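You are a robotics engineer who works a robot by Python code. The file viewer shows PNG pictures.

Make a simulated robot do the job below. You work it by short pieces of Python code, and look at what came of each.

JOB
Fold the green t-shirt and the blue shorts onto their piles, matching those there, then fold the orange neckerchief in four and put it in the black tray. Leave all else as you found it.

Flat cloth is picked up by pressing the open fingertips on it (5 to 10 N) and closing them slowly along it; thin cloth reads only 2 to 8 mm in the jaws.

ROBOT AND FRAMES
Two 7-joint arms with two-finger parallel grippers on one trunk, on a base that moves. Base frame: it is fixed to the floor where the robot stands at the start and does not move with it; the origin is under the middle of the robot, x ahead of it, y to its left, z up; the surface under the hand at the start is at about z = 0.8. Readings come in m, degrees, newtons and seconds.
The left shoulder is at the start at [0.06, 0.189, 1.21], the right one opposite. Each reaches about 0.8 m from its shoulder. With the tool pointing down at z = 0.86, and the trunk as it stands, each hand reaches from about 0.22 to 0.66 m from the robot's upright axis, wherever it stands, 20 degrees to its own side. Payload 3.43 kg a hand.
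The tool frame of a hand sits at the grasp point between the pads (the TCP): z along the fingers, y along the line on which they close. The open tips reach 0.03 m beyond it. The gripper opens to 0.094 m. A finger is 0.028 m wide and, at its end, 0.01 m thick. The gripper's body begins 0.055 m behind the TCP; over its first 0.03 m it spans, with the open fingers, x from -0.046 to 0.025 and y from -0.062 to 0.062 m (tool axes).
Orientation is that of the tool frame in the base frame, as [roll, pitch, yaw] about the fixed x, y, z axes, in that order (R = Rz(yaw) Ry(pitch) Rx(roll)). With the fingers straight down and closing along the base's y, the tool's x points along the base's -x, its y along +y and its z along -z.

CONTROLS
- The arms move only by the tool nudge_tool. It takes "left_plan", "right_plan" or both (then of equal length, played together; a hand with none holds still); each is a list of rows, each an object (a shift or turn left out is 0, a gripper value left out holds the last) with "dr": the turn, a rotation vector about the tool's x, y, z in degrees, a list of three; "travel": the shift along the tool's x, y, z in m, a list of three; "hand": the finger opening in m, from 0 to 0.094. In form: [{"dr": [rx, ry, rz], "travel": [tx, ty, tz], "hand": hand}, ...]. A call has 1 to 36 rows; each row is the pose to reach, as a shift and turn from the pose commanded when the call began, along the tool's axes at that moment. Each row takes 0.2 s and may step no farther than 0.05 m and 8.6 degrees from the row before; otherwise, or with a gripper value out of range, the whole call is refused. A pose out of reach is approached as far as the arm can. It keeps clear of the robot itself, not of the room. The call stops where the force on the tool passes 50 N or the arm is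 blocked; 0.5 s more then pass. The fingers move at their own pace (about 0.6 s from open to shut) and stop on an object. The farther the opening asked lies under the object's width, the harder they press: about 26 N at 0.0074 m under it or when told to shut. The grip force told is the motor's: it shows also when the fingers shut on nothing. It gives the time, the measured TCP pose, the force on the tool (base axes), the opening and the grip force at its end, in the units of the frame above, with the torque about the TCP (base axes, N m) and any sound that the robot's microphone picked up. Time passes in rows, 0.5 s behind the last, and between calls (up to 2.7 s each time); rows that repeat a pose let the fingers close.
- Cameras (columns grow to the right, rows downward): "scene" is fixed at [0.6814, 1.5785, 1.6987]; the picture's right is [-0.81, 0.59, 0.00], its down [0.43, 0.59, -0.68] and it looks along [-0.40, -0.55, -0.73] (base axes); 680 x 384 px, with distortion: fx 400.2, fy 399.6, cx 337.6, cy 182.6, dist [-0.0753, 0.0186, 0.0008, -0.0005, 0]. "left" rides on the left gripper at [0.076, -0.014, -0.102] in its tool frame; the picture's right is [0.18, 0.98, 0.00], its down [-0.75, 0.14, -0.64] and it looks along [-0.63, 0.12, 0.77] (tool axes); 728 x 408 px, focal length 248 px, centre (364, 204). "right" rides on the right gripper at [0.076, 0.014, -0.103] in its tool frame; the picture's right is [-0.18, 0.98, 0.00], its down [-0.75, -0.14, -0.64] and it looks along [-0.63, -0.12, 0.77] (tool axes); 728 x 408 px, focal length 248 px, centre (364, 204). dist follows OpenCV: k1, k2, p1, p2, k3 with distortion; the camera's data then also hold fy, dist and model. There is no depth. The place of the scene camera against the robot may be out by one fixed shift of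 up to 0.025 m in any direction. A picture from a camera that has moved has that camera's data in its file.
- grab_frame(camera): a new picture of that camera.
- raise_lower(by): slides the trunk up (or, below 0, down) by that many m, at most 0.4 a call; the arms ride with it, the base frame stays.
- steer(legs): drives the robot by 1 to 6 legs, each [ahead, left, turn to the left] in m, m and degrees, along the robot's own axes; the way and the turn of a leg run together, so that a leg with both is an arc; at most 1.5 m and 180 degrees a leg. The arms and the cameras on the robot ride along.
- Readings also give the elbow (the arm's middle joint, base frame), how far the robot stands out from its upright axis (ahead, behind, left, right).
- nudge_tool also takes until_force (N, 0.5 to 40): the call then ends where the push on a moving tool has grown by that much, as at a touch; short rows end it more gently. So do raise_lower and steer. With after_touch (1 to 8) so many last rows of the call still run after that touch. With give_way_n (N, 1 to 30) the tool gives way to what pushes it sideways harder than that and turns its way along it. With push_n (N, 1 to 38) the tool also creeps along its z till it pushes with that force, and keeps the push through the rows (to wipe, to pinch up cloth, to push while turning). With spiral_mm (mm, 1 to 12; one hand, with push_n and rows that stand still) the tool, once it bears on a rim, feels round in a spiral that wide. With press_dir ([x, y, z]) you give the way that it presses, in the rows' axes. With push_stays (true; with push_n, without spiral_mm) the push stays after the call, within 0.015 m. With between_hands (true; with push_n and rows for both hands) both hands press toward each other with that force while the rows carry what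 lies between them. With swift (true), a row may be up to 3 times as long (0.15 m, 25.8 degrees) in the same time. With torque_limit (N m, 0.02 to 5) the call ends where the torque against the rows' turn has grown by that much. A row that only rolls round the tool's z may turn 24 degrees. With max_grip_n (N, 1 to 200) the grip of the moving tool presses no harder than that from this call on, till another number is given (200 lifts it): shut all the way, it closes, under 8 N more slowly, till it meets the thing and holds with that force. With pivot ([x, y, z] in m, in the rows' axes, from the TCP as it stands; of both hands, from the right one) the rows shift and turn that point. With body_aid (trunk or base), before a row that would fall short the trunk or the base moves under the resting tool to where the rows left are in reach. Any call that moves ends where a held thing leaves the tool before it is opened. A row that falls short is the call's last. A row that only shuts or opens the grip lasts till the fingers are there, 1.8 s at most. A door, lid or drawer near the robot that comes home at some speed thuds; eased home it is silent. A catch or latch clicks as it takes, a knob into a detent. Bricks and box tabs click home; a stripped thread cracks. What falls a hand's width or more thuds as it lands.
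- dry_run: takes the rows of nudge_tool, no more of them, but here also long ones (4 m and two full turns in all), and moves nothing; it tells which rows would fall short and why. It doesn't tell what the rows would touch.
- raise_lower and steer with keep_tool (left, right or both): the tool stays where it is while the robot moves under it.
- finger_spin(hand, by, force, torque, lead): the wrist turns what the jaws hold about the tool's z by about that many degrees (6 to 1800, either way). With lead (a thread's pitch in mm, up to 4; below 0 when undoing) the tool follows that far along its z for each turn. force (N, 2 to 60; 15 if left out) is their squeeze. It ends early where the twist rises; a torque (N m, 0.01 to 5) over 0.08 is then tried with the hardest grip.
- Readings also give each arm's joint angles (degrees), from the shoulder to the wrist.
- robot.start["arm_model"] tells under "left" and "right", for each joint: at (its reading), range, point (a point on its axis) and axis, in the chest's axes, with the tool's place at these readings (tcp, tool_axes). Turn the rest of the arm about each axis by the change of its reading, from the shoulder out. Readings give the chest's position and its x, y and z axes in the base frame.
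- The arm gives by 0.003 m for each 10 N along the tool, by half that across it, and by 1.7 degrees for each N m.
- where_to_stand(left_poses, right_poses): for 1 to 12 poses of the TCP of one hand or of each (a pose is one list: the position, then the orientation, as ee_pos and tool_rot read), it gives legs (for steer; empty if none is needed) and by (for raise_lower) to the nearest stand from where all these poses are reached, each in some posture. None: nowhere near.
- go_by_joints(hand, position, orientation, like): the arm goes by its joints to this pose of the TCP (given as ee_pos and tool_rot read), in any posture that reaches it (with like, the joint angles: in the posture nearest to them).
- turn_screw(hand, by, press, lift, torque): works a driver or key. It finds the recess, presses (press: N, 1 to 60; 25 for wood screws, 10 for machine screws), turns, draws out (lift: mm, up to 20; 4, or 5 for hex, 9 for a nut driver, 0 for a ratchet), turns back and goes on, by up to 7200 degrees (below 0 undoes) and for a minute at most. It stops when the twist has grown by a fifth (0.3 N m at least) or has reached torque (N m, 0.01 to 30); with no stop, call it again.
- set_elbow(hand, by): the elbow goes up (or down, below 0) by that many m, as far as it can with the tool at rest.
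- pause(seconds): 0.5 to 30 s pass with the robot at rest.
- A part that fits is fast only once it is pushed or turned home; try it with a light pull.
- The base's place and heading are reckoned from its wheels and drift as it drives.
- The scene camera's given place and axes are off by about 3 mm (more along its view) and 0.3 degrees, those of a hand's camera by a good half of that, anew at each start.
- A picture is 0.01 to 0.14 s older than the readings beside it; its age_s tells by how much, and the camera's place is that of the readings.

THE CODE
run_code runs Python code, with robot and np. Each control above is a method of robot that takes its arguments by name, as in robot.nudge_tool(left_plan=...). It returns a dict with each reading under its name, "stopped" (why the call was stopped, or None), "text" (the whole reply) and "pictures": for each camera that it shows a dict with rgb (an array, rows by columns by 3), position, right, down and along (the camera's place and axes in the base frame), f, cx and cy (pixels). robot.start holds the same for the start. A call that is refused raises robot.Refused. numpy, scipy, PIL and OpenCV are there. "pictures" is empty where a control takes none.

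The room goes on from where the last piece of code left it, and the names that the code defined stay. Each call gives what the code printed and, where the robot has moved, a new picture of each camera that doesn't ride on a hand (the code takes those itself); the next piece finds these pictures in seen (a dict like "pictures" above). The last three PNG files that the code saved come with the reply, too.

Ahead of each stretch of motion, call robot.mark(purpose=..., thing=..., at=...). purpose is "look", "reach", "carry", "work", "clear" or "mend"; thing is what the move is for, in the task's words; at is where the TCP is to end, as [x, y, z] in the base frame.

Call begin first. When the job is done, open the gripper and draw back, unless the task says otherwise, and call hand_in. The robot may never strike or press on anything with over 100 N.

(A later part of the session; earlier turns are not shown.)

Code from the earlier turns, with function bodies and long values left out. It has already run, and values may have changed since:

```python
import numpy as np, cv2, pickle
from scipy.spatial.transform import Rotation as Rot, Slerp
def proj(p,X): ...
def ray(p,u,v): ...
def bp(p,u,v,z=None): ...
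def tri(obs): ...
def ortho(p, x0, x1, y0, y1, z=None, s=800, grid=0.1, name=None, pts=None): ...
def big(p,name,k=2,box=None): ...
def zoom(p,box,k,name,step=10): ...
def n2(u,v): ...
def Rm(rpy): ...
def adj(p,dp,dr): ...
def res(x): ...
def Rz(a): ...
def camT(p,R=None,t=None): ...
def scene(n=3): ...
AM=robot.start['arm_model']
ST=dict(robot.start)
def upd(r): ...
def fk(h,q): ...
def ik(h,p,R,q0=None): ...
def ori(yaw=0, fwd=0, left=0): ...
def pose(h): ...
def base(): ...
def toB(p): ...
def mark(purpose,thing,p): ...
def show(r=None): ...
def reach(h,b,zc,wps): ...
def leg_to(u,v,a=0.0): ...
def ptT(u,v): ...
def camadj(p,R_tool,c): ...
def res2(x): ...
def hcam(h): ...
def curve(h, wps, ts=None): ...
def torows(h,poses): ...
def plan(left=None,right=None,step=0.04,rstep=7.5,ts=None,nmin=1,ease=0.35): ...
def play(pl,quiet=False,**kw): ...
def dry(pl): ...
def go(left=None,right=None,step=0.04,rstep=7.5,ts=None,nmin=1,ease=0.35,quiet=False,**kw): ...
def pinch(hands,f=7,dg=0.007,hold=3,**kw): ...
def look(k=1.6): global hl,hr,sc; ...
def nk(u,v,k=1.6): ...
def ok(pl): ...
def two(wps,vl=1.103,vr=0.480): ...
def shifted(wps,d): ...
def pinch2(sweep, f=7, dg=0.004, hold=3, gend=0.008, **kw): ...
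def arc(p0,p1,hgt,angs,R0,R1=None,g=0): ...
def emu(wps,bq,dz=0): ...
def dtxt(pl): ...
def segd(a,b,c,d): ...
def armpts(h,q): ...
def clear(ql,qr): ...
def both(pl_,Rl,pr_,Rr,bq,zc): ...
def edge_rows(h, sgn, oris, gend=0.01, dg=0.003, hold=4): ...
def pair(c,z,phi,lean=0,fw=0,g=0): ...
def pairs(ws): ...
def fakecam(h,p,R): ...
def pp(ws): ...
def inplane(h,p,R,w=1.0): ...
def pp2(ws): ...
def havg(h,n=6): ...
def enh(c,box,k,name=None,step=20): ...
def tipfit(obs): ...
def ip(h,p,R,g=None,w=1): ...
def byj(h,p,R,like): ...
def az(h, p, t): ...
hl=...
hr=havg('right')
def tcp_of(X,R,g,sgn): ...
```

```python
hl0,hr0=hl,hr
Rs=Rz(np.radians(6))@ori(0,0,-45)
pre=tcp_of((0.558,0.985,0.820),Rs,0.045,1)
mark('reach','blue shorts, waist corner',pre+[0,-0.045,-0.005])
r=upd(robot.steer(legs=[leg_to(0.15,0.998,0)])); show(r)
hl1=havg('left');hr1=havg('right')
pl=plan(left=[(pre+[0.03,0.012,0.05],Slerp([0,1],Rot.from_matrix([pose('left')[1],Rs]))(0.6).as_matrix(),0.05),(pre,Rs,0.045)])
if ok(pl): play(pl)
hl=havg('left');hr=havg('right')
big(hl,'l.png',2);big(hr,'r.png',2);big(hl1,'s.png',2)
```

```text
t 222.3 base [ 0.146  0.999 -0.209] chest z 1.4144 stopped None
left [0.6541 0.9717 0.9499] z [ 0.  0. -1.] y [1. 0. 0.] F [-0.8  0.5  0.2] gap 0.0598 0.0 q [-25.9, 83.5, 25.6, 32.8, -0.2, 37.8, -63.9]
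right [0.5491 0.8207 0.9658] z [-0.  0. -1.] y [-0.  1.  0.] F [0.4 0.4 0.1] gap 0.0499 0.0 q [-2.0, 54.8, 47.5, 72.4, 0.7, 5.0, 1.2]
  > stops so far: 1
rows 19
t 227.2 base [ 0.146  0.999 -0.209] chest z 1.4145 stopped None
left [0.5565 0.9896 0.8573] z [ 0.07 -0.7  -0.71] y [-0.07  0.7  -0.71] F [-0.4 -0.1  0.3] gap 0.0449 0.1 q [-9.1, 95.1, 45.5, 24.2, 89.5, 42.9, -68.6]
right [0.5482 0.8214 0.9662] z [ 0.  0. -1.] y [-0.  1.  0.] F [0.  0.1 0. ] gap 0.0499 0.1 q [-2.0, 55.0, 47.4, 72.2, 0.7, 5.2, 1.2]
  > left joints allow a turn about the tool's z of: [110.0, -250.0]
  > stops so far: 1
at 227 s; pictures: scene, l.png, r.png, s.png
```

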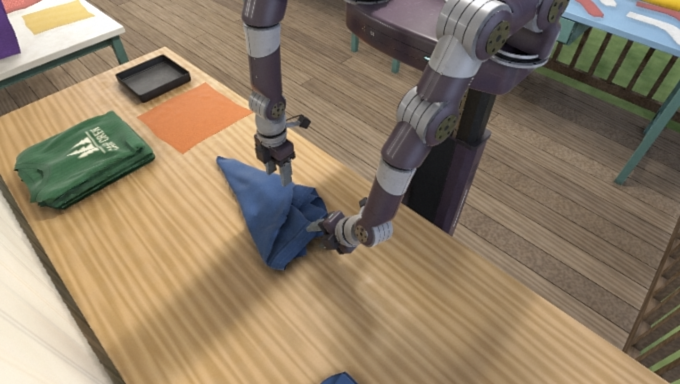

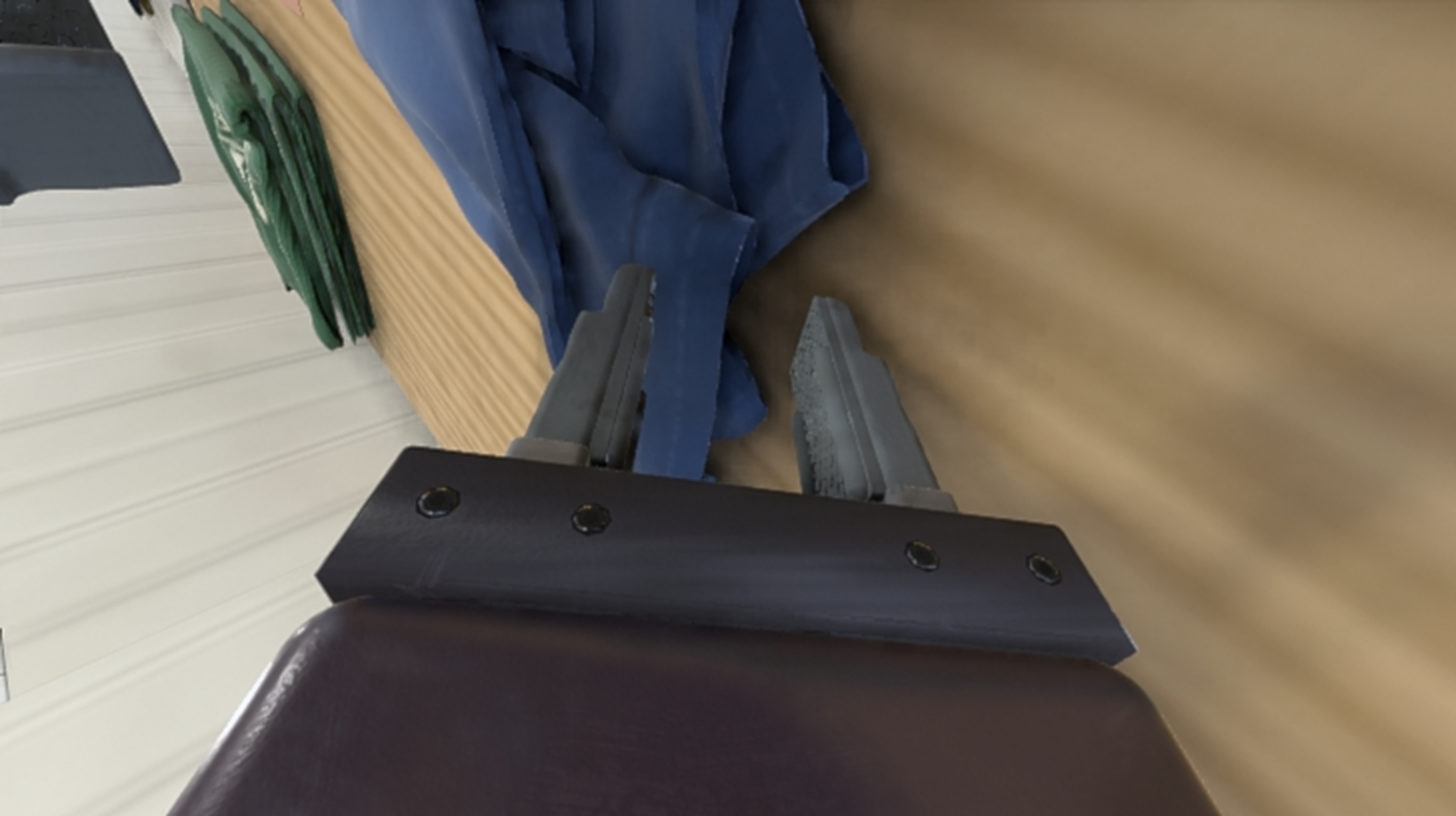

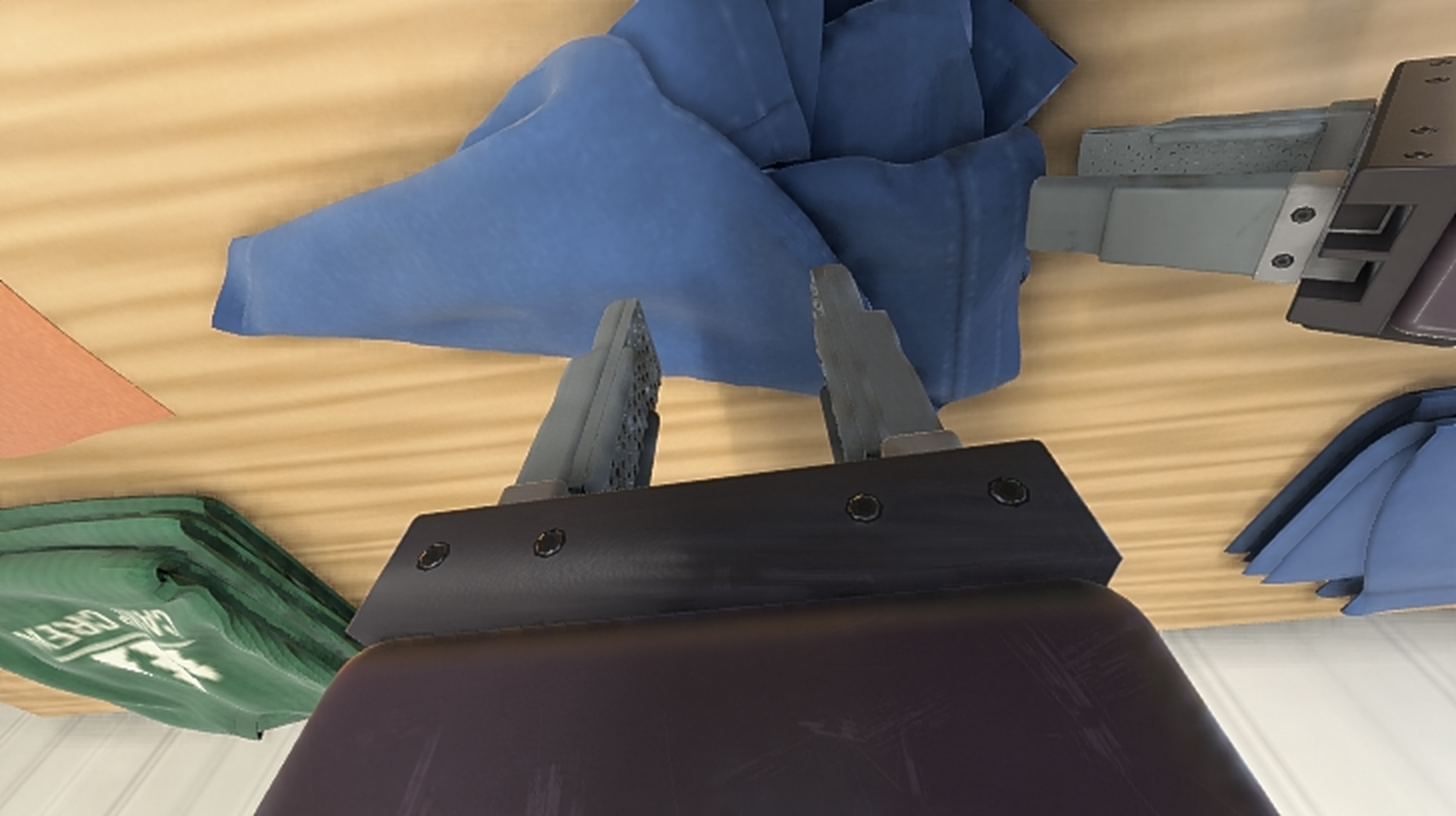

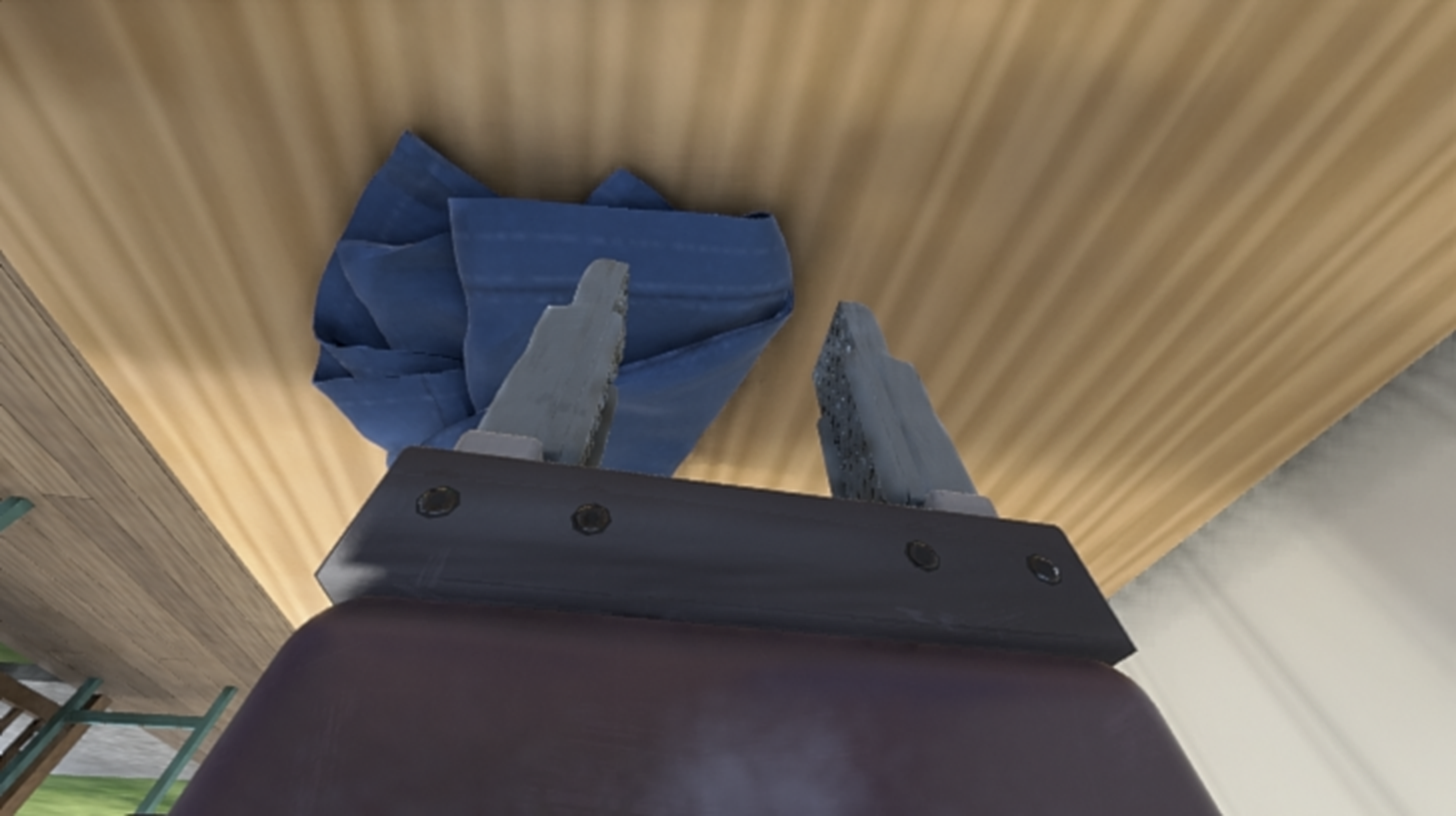

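```python
enh(hl,(240,0,450,245),4.5,'a.png')
enh(hl1,(145,55,405,235),5,'b.png')
enh(hr,(350,0,550,210),5,'c.png')
```

```text
at 227 s; pictures: a.png, b.png, c.png
```

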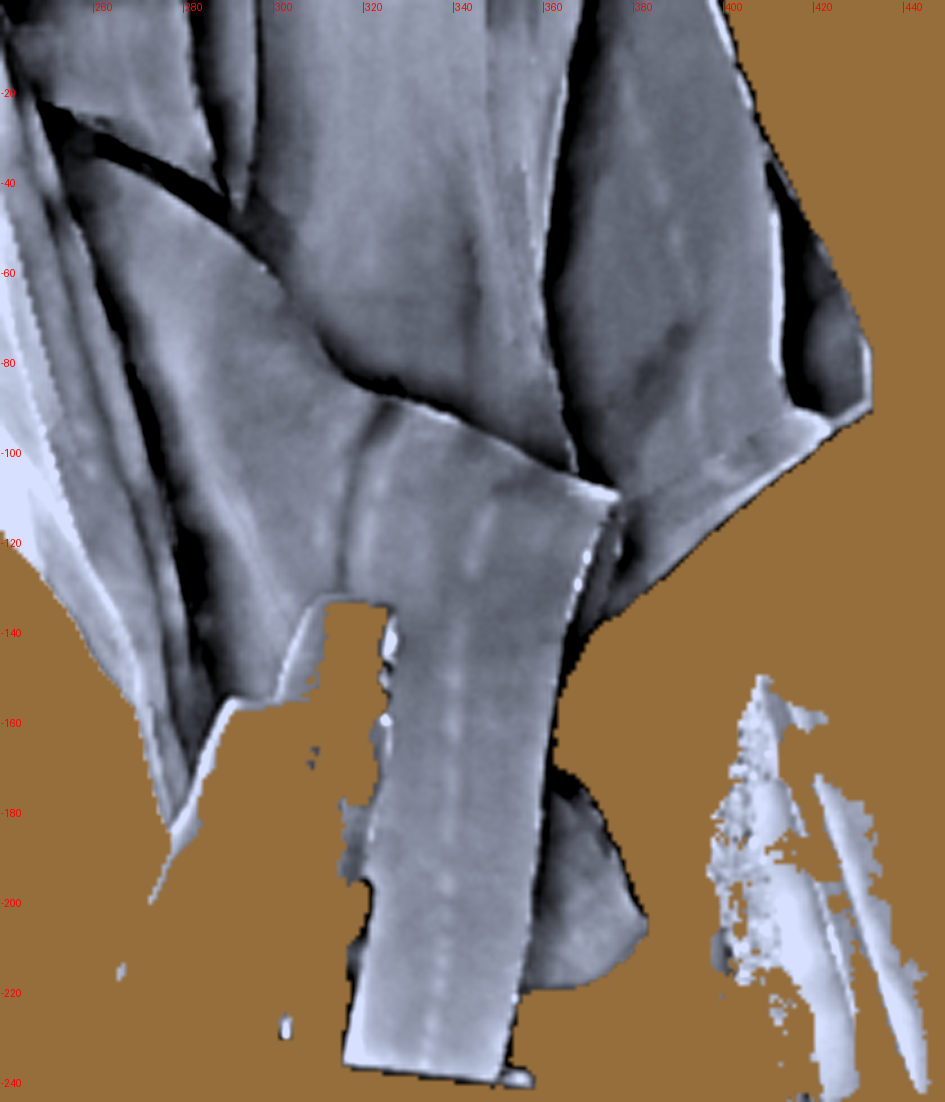

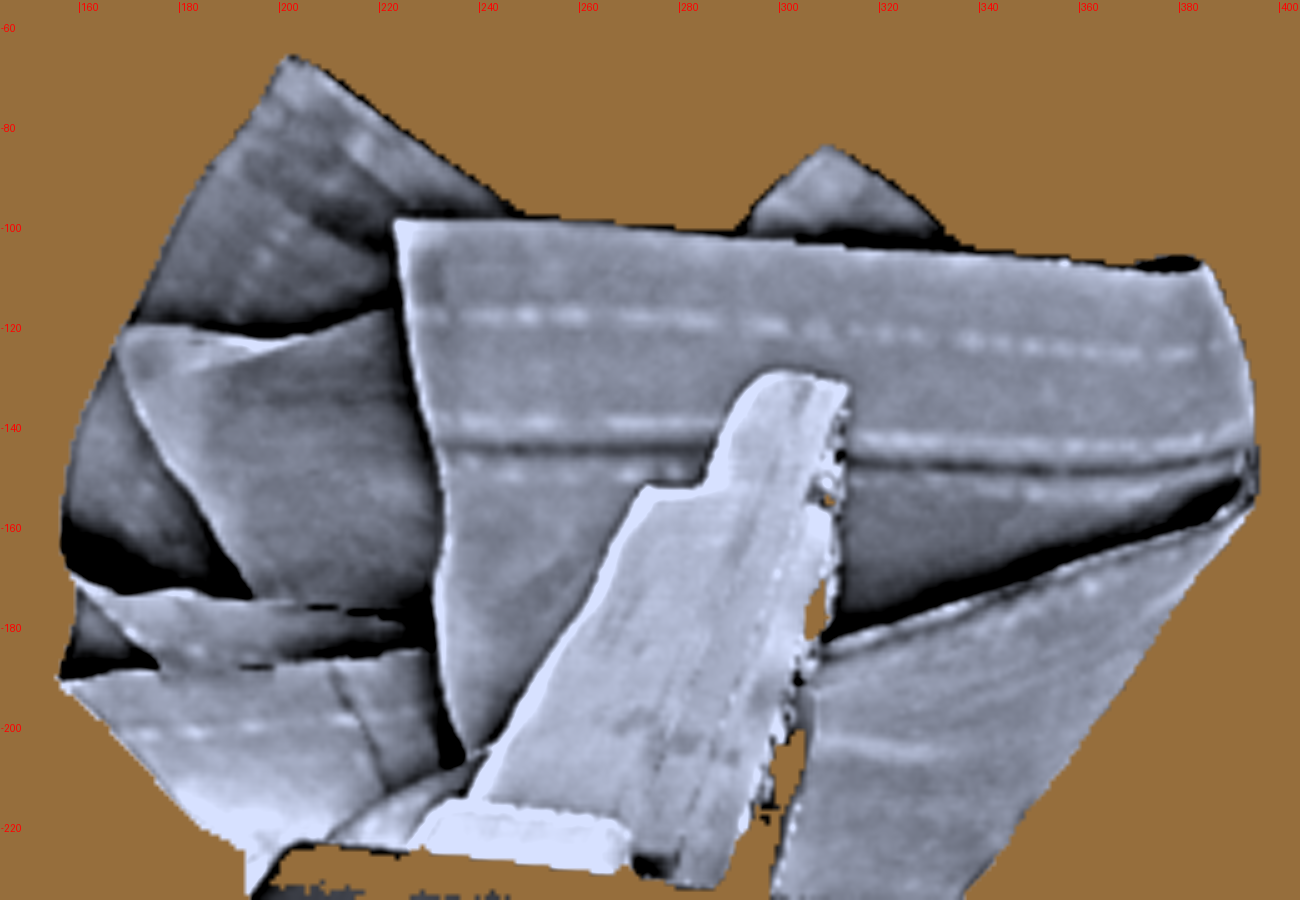

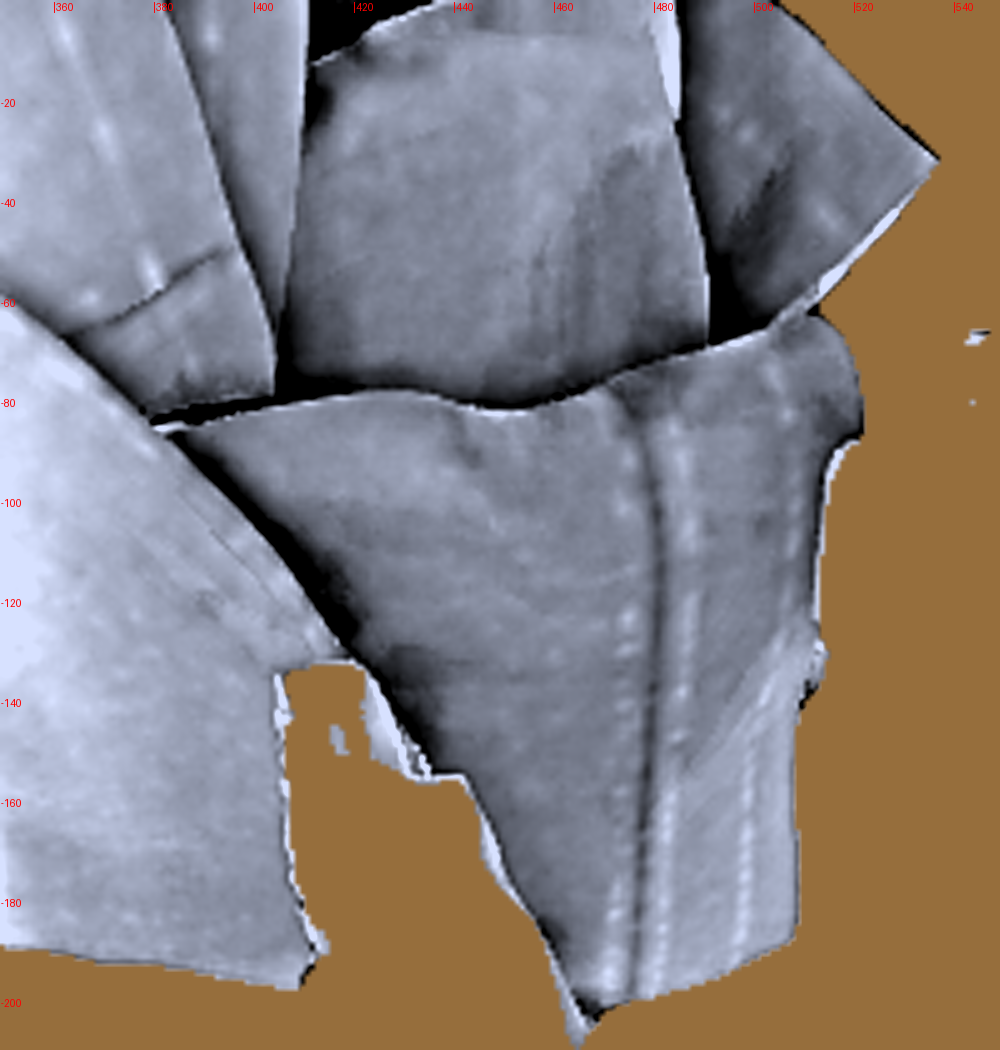

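```python
print('W1',tri([(hl,376.5,109.5),(hl1,223,98),(hl0,327.5,147)]))
print('W1 dark line end',tri([(hl,326,88.5),(hl1,231.5,143.5),(hl0,326,184)]))
print('hem tip',tri([(hl,422,94),(hl1,202,65.5),(hl0,310.5,117.5)]))
print('small tip',tri([(hl,383,205),(hl1,310,83),(hl0,400.5,131)]))
# middle layer's edge: intersect ray with plane through edge seen in hl
def edge_tri(c1,uv1,c2,uva,uvb):
    o=np.array(c2['position']); da=bp(c2,*uva,0.0)-o; db=bp(c2,*uvb,0.0)-o; n=np.cross(da,db)
    o1=np.array(c1['position']); d=bp(c1,*uv1,0.0)-o1; t=(o-o1)@n/(d@n); return o1+t*d
print('mid edge',edge_tri(hl1,(221,116.5),hl,(360,70),(367,103)), edge_tri(hl1,(205,121),hl,(360,40),(360,70)))
for uv in((240,98.3),(255,99),(280,100.5)):
    print('band edge',edge_tri(hl1,uv,hl,(368,128),(360,165)))
p,R=pose('left'); X=p+R@[0,0.0225,0.03]; print(X,proj(hl,X),proj(hl,X+R@[0.014,0,0]),proj(hl,X+R@[0.014,-0.045,0]))
```

```text
W1 (array([0.53305839, 0.95641056, 0.82358039]), [array([-2.1, -0.8]), array([ 0.7, -0. ]), array([-0.3, -1.2])])
W1 dark line end (array([0.53685081, 0.91645076, 0.83032482]), [array([-3.2, -2.5]), array([ 0.5, -0.3]), array([ 0.8, -1.7])])
hem tip (array([0.51494122, 0.97784293, 0.81495254]), [array([ 1.2, -0.6]), array([-0.8, -0.7]), array([0.9, 1.1])])
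small tip (array([0.60505842, 0.977772  , 0.80555406]), [array([-0.5,  0.1]), array([ 0.4, -0. ]), array([-0.4, -0.3])])
mid edge [0.52459405 0.93563451 0.81720055] [0.50868119 0.92821146 0.81715034]
band edge [0.54952538 0.96100591 0.82940806]
band edge [0.56264097 0.96329085 0.83078273]
band edge [0.58410026 0.96656012 0.83245718]
[0.55714589 0.9844166  0.82016775] [398.41976093 166.79918405] [404.95767656 146.38720348] [327.64349728 132.92245437]
at 227 s; pictures: none, as the robot has not moved
```

```python
Rs=Rz(np.radians(9))@ori(0,0,-45)
tg=tcp_of((0.558,0.953,0.8145),Rs,0.045,1)
mark('reach','blue shorts, waist corner',tg)
go(left=[(tg+[0,0.014,0.0005],Rs,0.045),(tg,Rs,0.045)],step=0.012)
hl=havg('left'); enh(hl,(260,40,470,245),4.5,'a.png')
hr=havg('right'); big(hr,'r.png',4,(420,0,728,200))
```

```text
rows 4
t 228.5 base [ 0.146  0.999 -0.209] chest z 1.4145 stopped None
left [0.5573 0.9588 0.8518] z [ 0.12 -0.7  -0.7 ] y [-0.11  0.7  -0.71] F [ 0.2 -0.  -0.3] gap 0.0449 0.0 q [-14.7, 97.2, 45.5, 21.2, 97.3, 40.8, -67.5]
right [0.5482 0.8213 0.9662] z [ 0.  0. -1.] y [-0.  1.  0.] F [0.  0.2 0. ] gap 0.0499 0.0 q [-2.0, 55.0, 47.4, 72.2, 0.7, 5.2, 1.3]
  > left joints allow a turn about the tool's z of: [110.0, -250.0]
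  > stops so far: 1
at 228 s; pictures: scene, a.png, r.png
```

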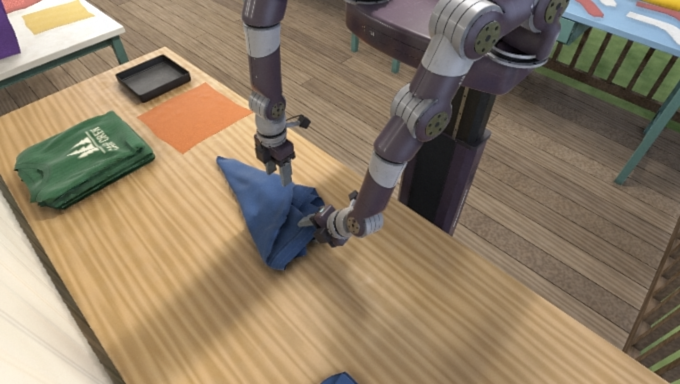

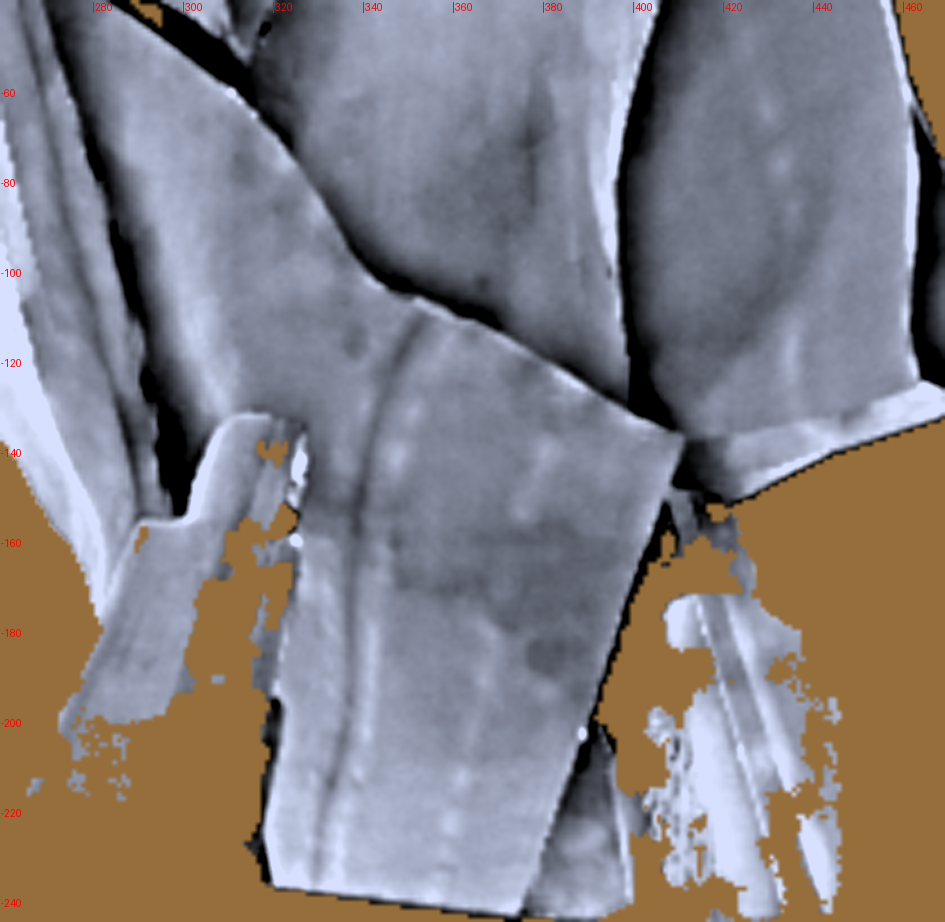

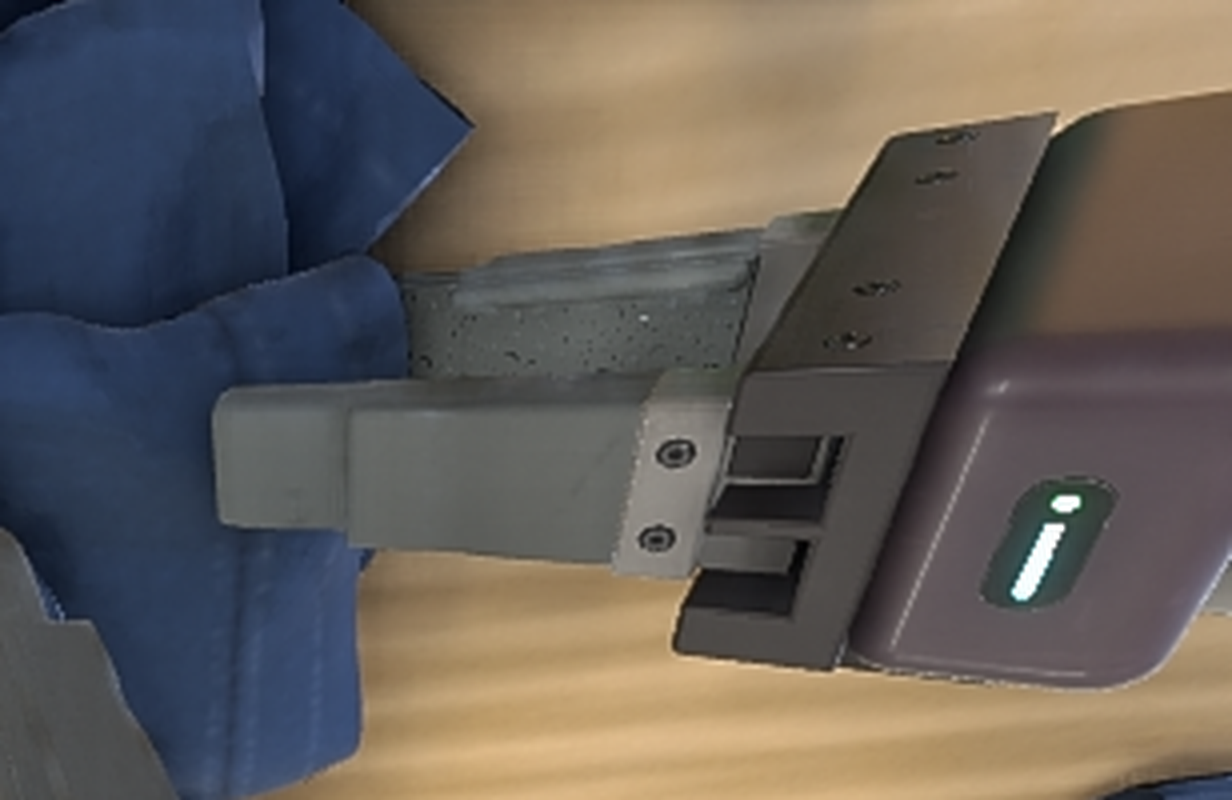

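```python
p,R=pose('left')
mark('reach','blue shorts, waist corner',p+R@[0,0,0.004])
play({'left':[(p,R,0.036),(p+R@[0,0,0.001],R,0.027),(p+R@[0,0,0.003],R,0.018),(p+R@[0,0,0.004],R,0.010),(p+R@[0,0,0.004],R,0),(p+R@[0,0,0.004],R,0)]})
t1=np.array([0.56,1.05,0.98]); R1=ori(-45,0,-20)
mark('carry','blue shorts, waist corner',t1)
pl=plan(left=[(p+[0,0.012,0.045],Slerp([0,1],Rot.from_matrix([R,R1]))(0.35).as_matrix(),0),(t1,R1,0)])
if ST['left_finger_gap']>0.0015 and ok(pl): play(pl)
look(2)
```

```text
rows 6
t 230.5 base [ 0.146  0.999 -0.209] chest z 1.4145 stopped None
left [0.5574 0.9557 0.8489] z [ 0.11 -0.7  -0.71] y [-0.12  0.7  -0.71] F [-0.4 -0.1  0.4] gap 0.004 19.2 q [-15.2, 98.5, 43.9, 21.0, 96.9, 40.5, -66.4]
right [0.5482 0.8213 0.9662] z [ 0.  0. -1.] y [-0.  1.  0.] F [ 0.4  0.3 -0.1] gap 0.0499 0.0 q [-2.0, 55.0, 47.4, 72.2, 0.7, 5.2, 1.2]
  > left joints allow a turn about the tool's z of: [110.0, -250.0]
  > stops so far: 1
rows 11
t 233.2 base [ 0.146  0.999 -0.209] chest z 1.4145 stopped None
left [0.561  1.051  0.9802] z [-0.   -0.35 -0.94] y [ 0.71  0.66 -0.25] F [-0.3 -1.  -1.3] gap 0.004 18.9 q [-10.5, 47.8, 67.2, 48.4, 58.6, 23.5, -90.2]
right [0.5481 0.8214 0.9662] z [ 0.  0. -1.] y [-0.  1.  0.] F [ 0.4  0.2 -0.3] gap 0.0499 0.0 q [-2.0, 55.0, 47.4, 72.2, 0.8, 5.2, 1.2]
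  > left joints allow a turn about the tool's z of: [100.0, -300.0]
  > stops so far: 1
at 234 s; pictures: scene, l.png, r.png, s.png
```

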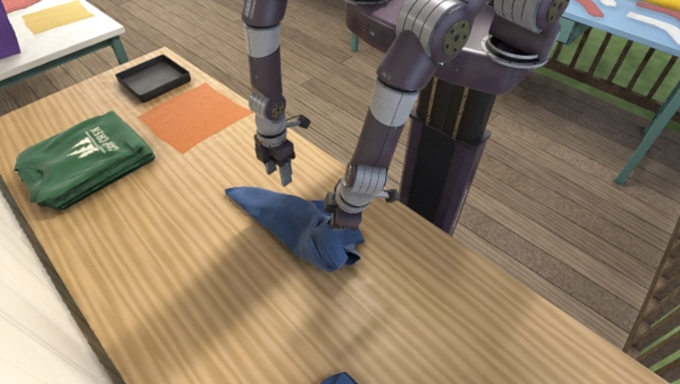

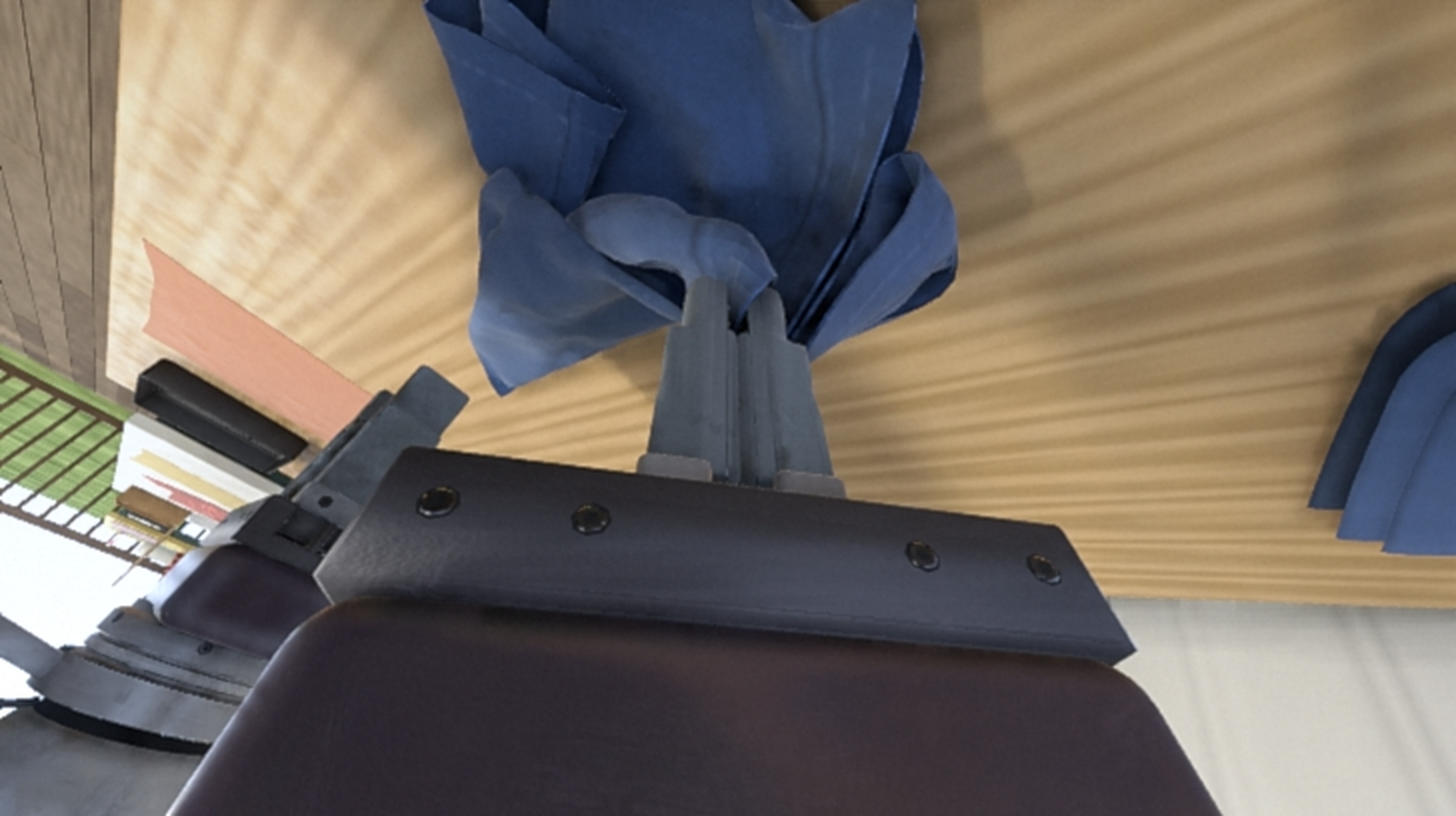

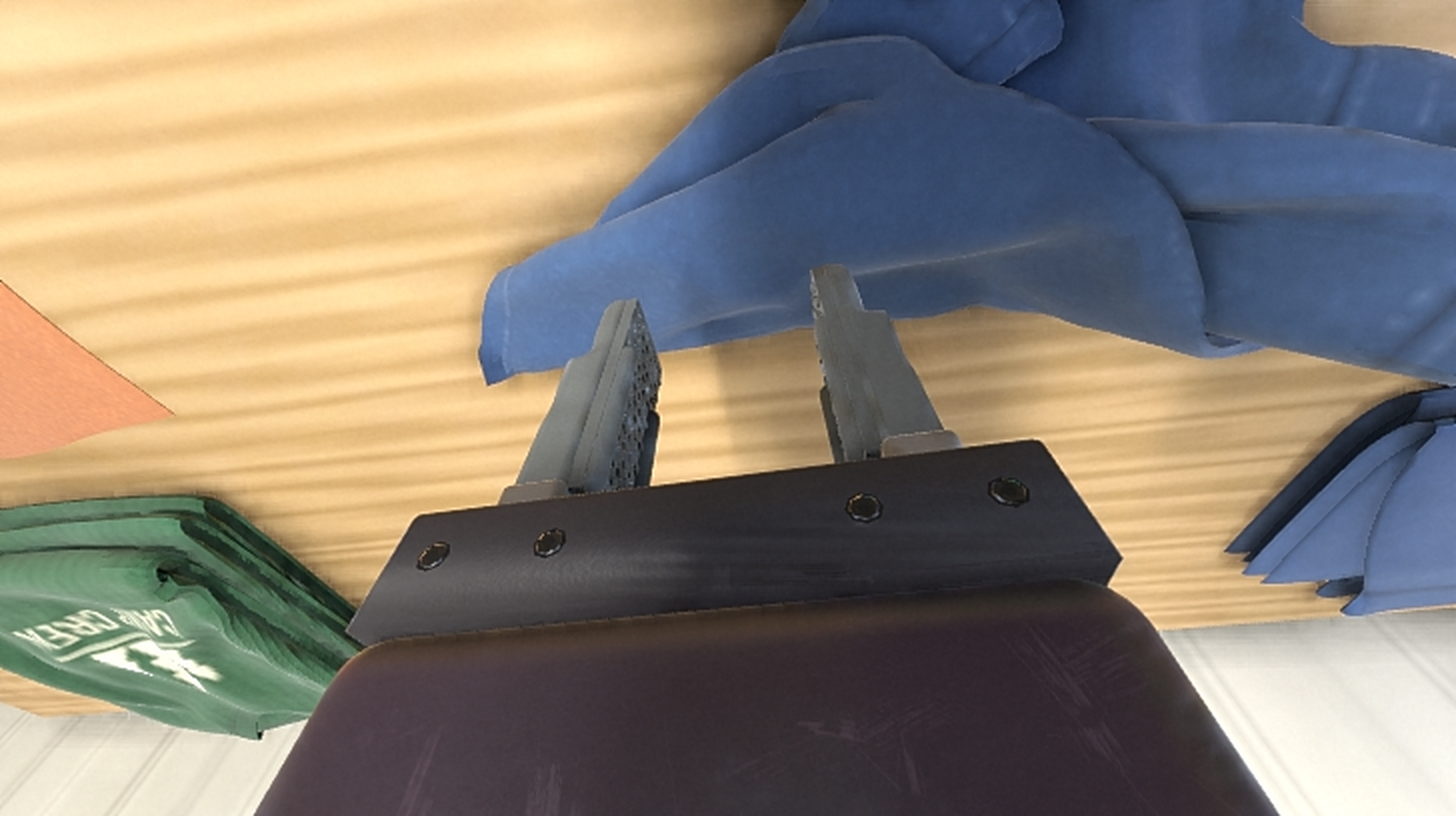

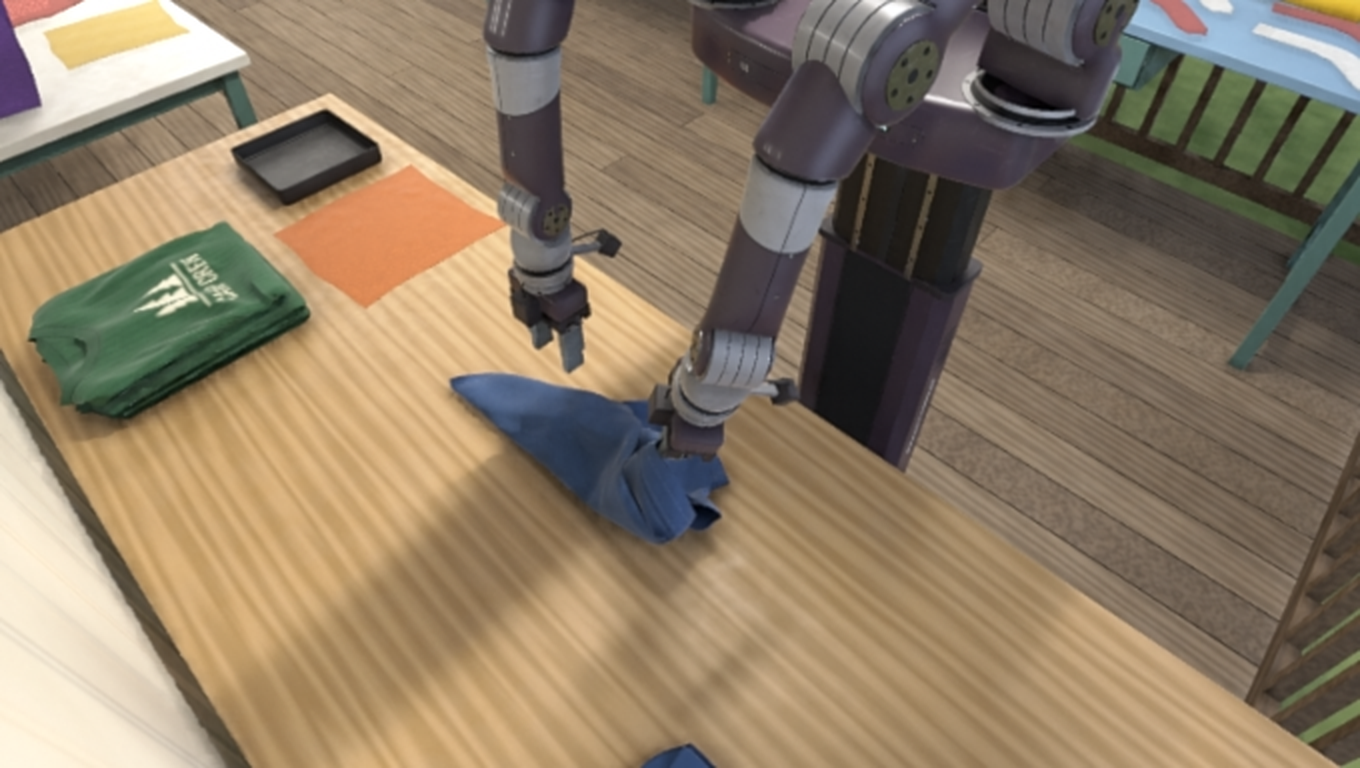

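```python
hl=havg('left'); hr=havg('right'); sc=scene(6)
enh(hl,(200,0,490,205),4.5,'a.png')
enh(hr,(380,0,728,210),4,'b.png')
enh(sc,(280,180,380,285),9,'c.png',10)
```

```text
at 234 s; pictures: a.png, b.png, c.png
```

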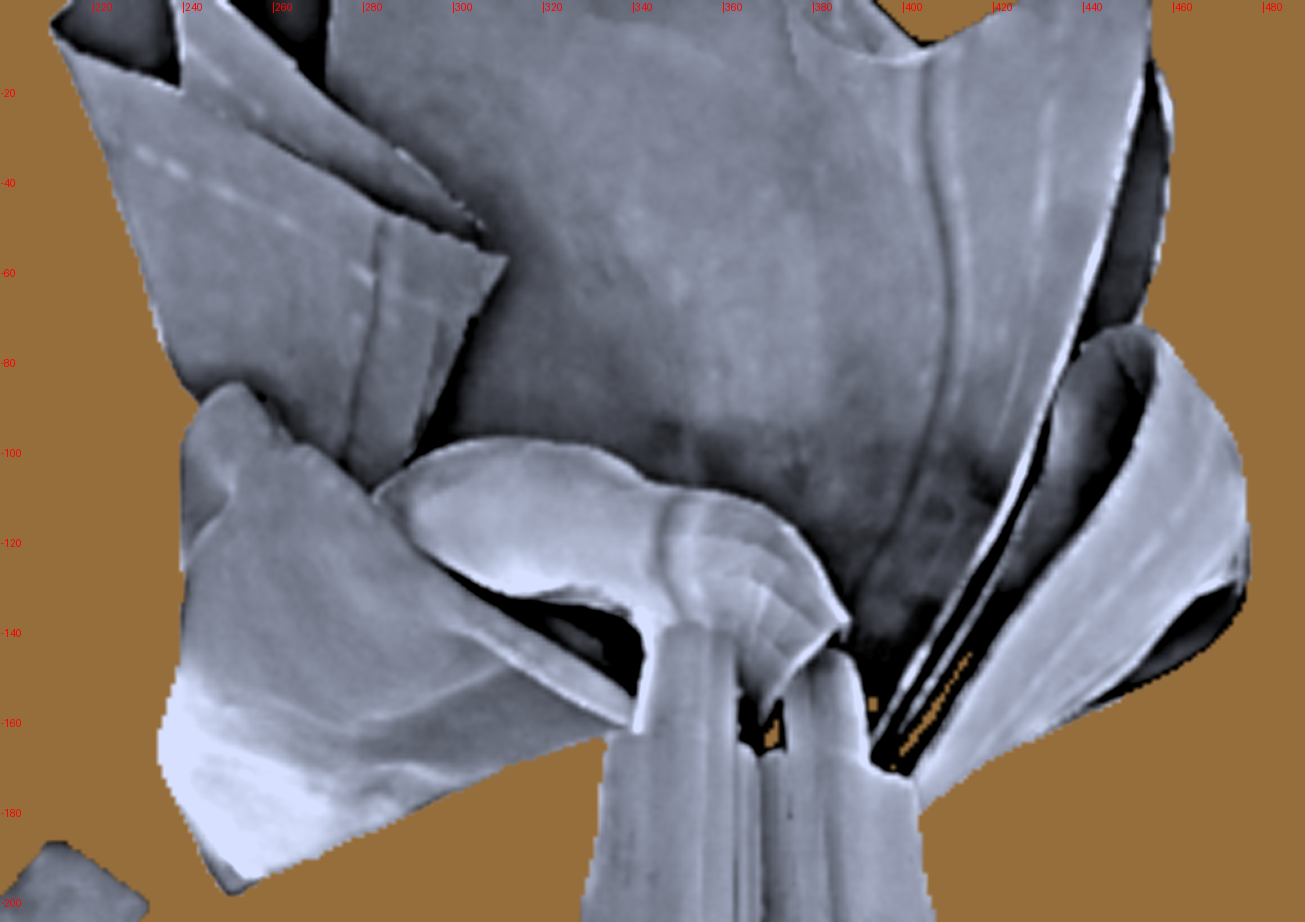

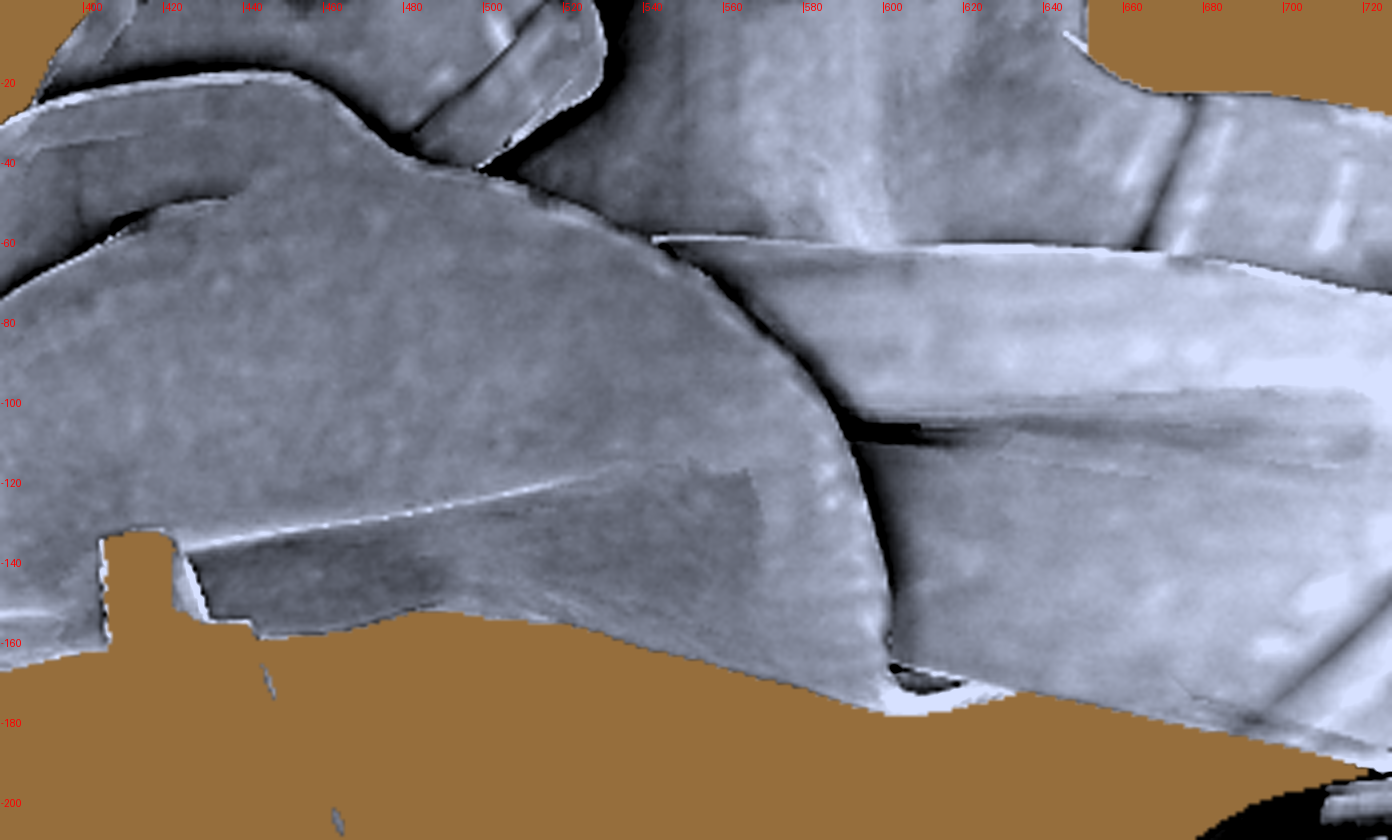

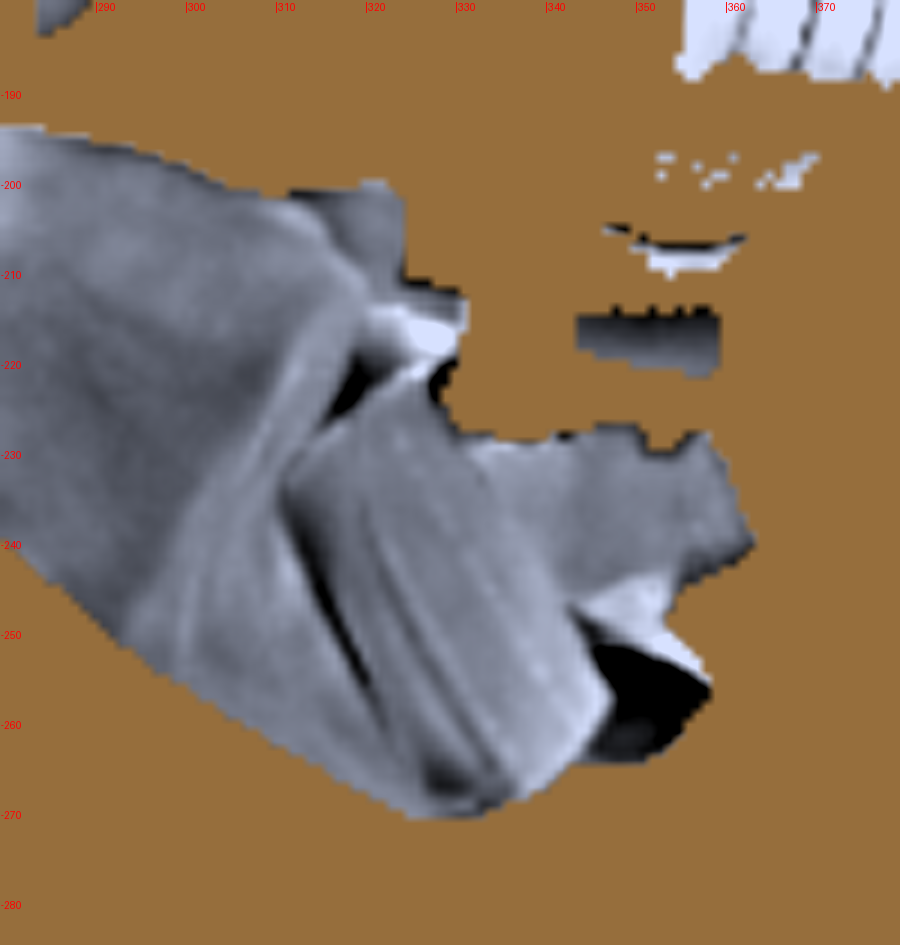

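```python
print('W2~',bp(sc,358,256,0.81),bp(hl,456,-8,0.812))
LW=[(np.array([0.64,1.06,1.12]),ori(-70,25,-10),0),(np.array([0.77,1.07,1.29]),ori(-90,55,-5),0)]
for Rr in (Rz(np.radians(45))@ori(0,40),Rz(np.radians(30))@ori(0,45)):
    RW=[(np.array([0.55,0.81,1.03]),Rr,0.05)]
    pl=plan(left=LW,right=RW); print(dtxt(pl))
    print(both(LW[-1][0],LW[-1][1],RW[0][0],Rr,base(),1.414))
    reach('right',base(),1.414,[(RW[0][0],Rr)])
reach('left',base(),1.414,[w[:2] for w in LW])
```

```text
W2~ [0.51637673 1.07712628 0.81      ] [0.53561321 1.09803693 0.812     ]
15 rows: every row is in reach
('errL 0 errR 0 clear 0.377', array([-14.,   3.,  92.,  28., -74.,   8.,  -5.]), array([ 20.,  52.,  44.,  94., -56., -45., -13.]))
right [0.55 0.81 1.03] err 0 mm 0.0 deg [ 20.  52.  44.  93. -56. -45. -12.]
15 rows: every row is in reach
('errL 0 errR 0 clear 0.373', array([-14.,   3.,  92.,  28., -74.,   8.,  -5.]), array([ 18.,  48.,  56.,  89., -40., -55., -13.]))
right [0.55 0.81 1.03] err 0 mm 0.0 deg [ 18.  49.  55.  90. -39. -55. -13.]
left [0.64 1.06 1.12] err 0 mm 0.0 deg [-15.  32.  44.  86. -19. -10. -36.]
left [0.77 1.07 1.29] err 0 mm 0.0 deg [-14.  29.  28.  89.  20. -22. -98.]
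at 234 s; pictures: scene
```

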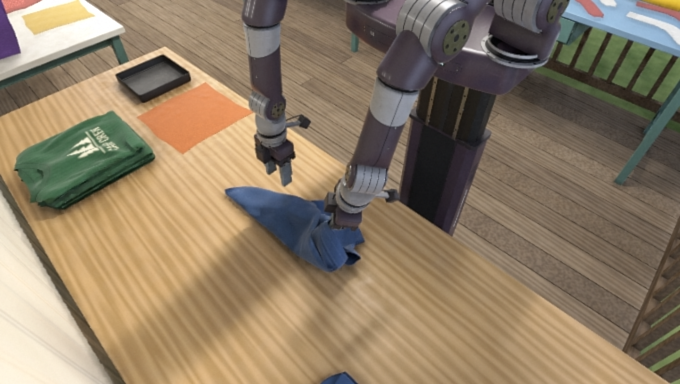

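```python
Rr=Rz(np.radians(40))@ori(0,35)
LW=[(np.array([0.63,1.065,1.09]),ori(-68,22,-12),0),(np.array([0.73,1.09,1.20]),ori(-90,48,-5),0)]
RW=[(np.array([0.53,0.83,1.02]),Rr,0.05)]
mark('carry','blue shorts',LW[-1][0])
pl=plan(left=LW,right=RW,step=0.03)
if ok(pl): play(pl)
hl=havg('left'); hr=havg('right'); sc=scene(6)
big(hl,'l.png',1.6);big(hr,'r.png',2);big(sc,'s.png',4,(200,90,440,320))
```

```text
rows 13
t 237.2 base [ 0.146  0.999 -0.209] chest z 1.416 stopped None
left [0.729  1.0872 1.2008] z [ 0.74 -0.08 -0.67] y [0.67 0.03 0.74] F [-0.8 -0.1 -1.9] gap 0.0037 18.4 q [-12.9, 7.4, 89.0, 43.0, 34.8, -9.2, -114.2]
right [0.5321 0.8293 1.0207] z [ 0.43  0.37 -0.82] y [-0.65  0.76  0.01] F [ 0.2 -0.  -0.3] gap 0.0499 0.1 q [13.6, 23.4, 94.5, 58.2, 120.8, 32.8, -173.5]
  > left joints allow a turn about the tool's z of: [80.0, -300.0]
  > right joints allow a turn about the tool's z of: [360.0, 0.0]
  > stops so far: 1
at 238 s; pictures: scene, l.png, r.png, s.png
```

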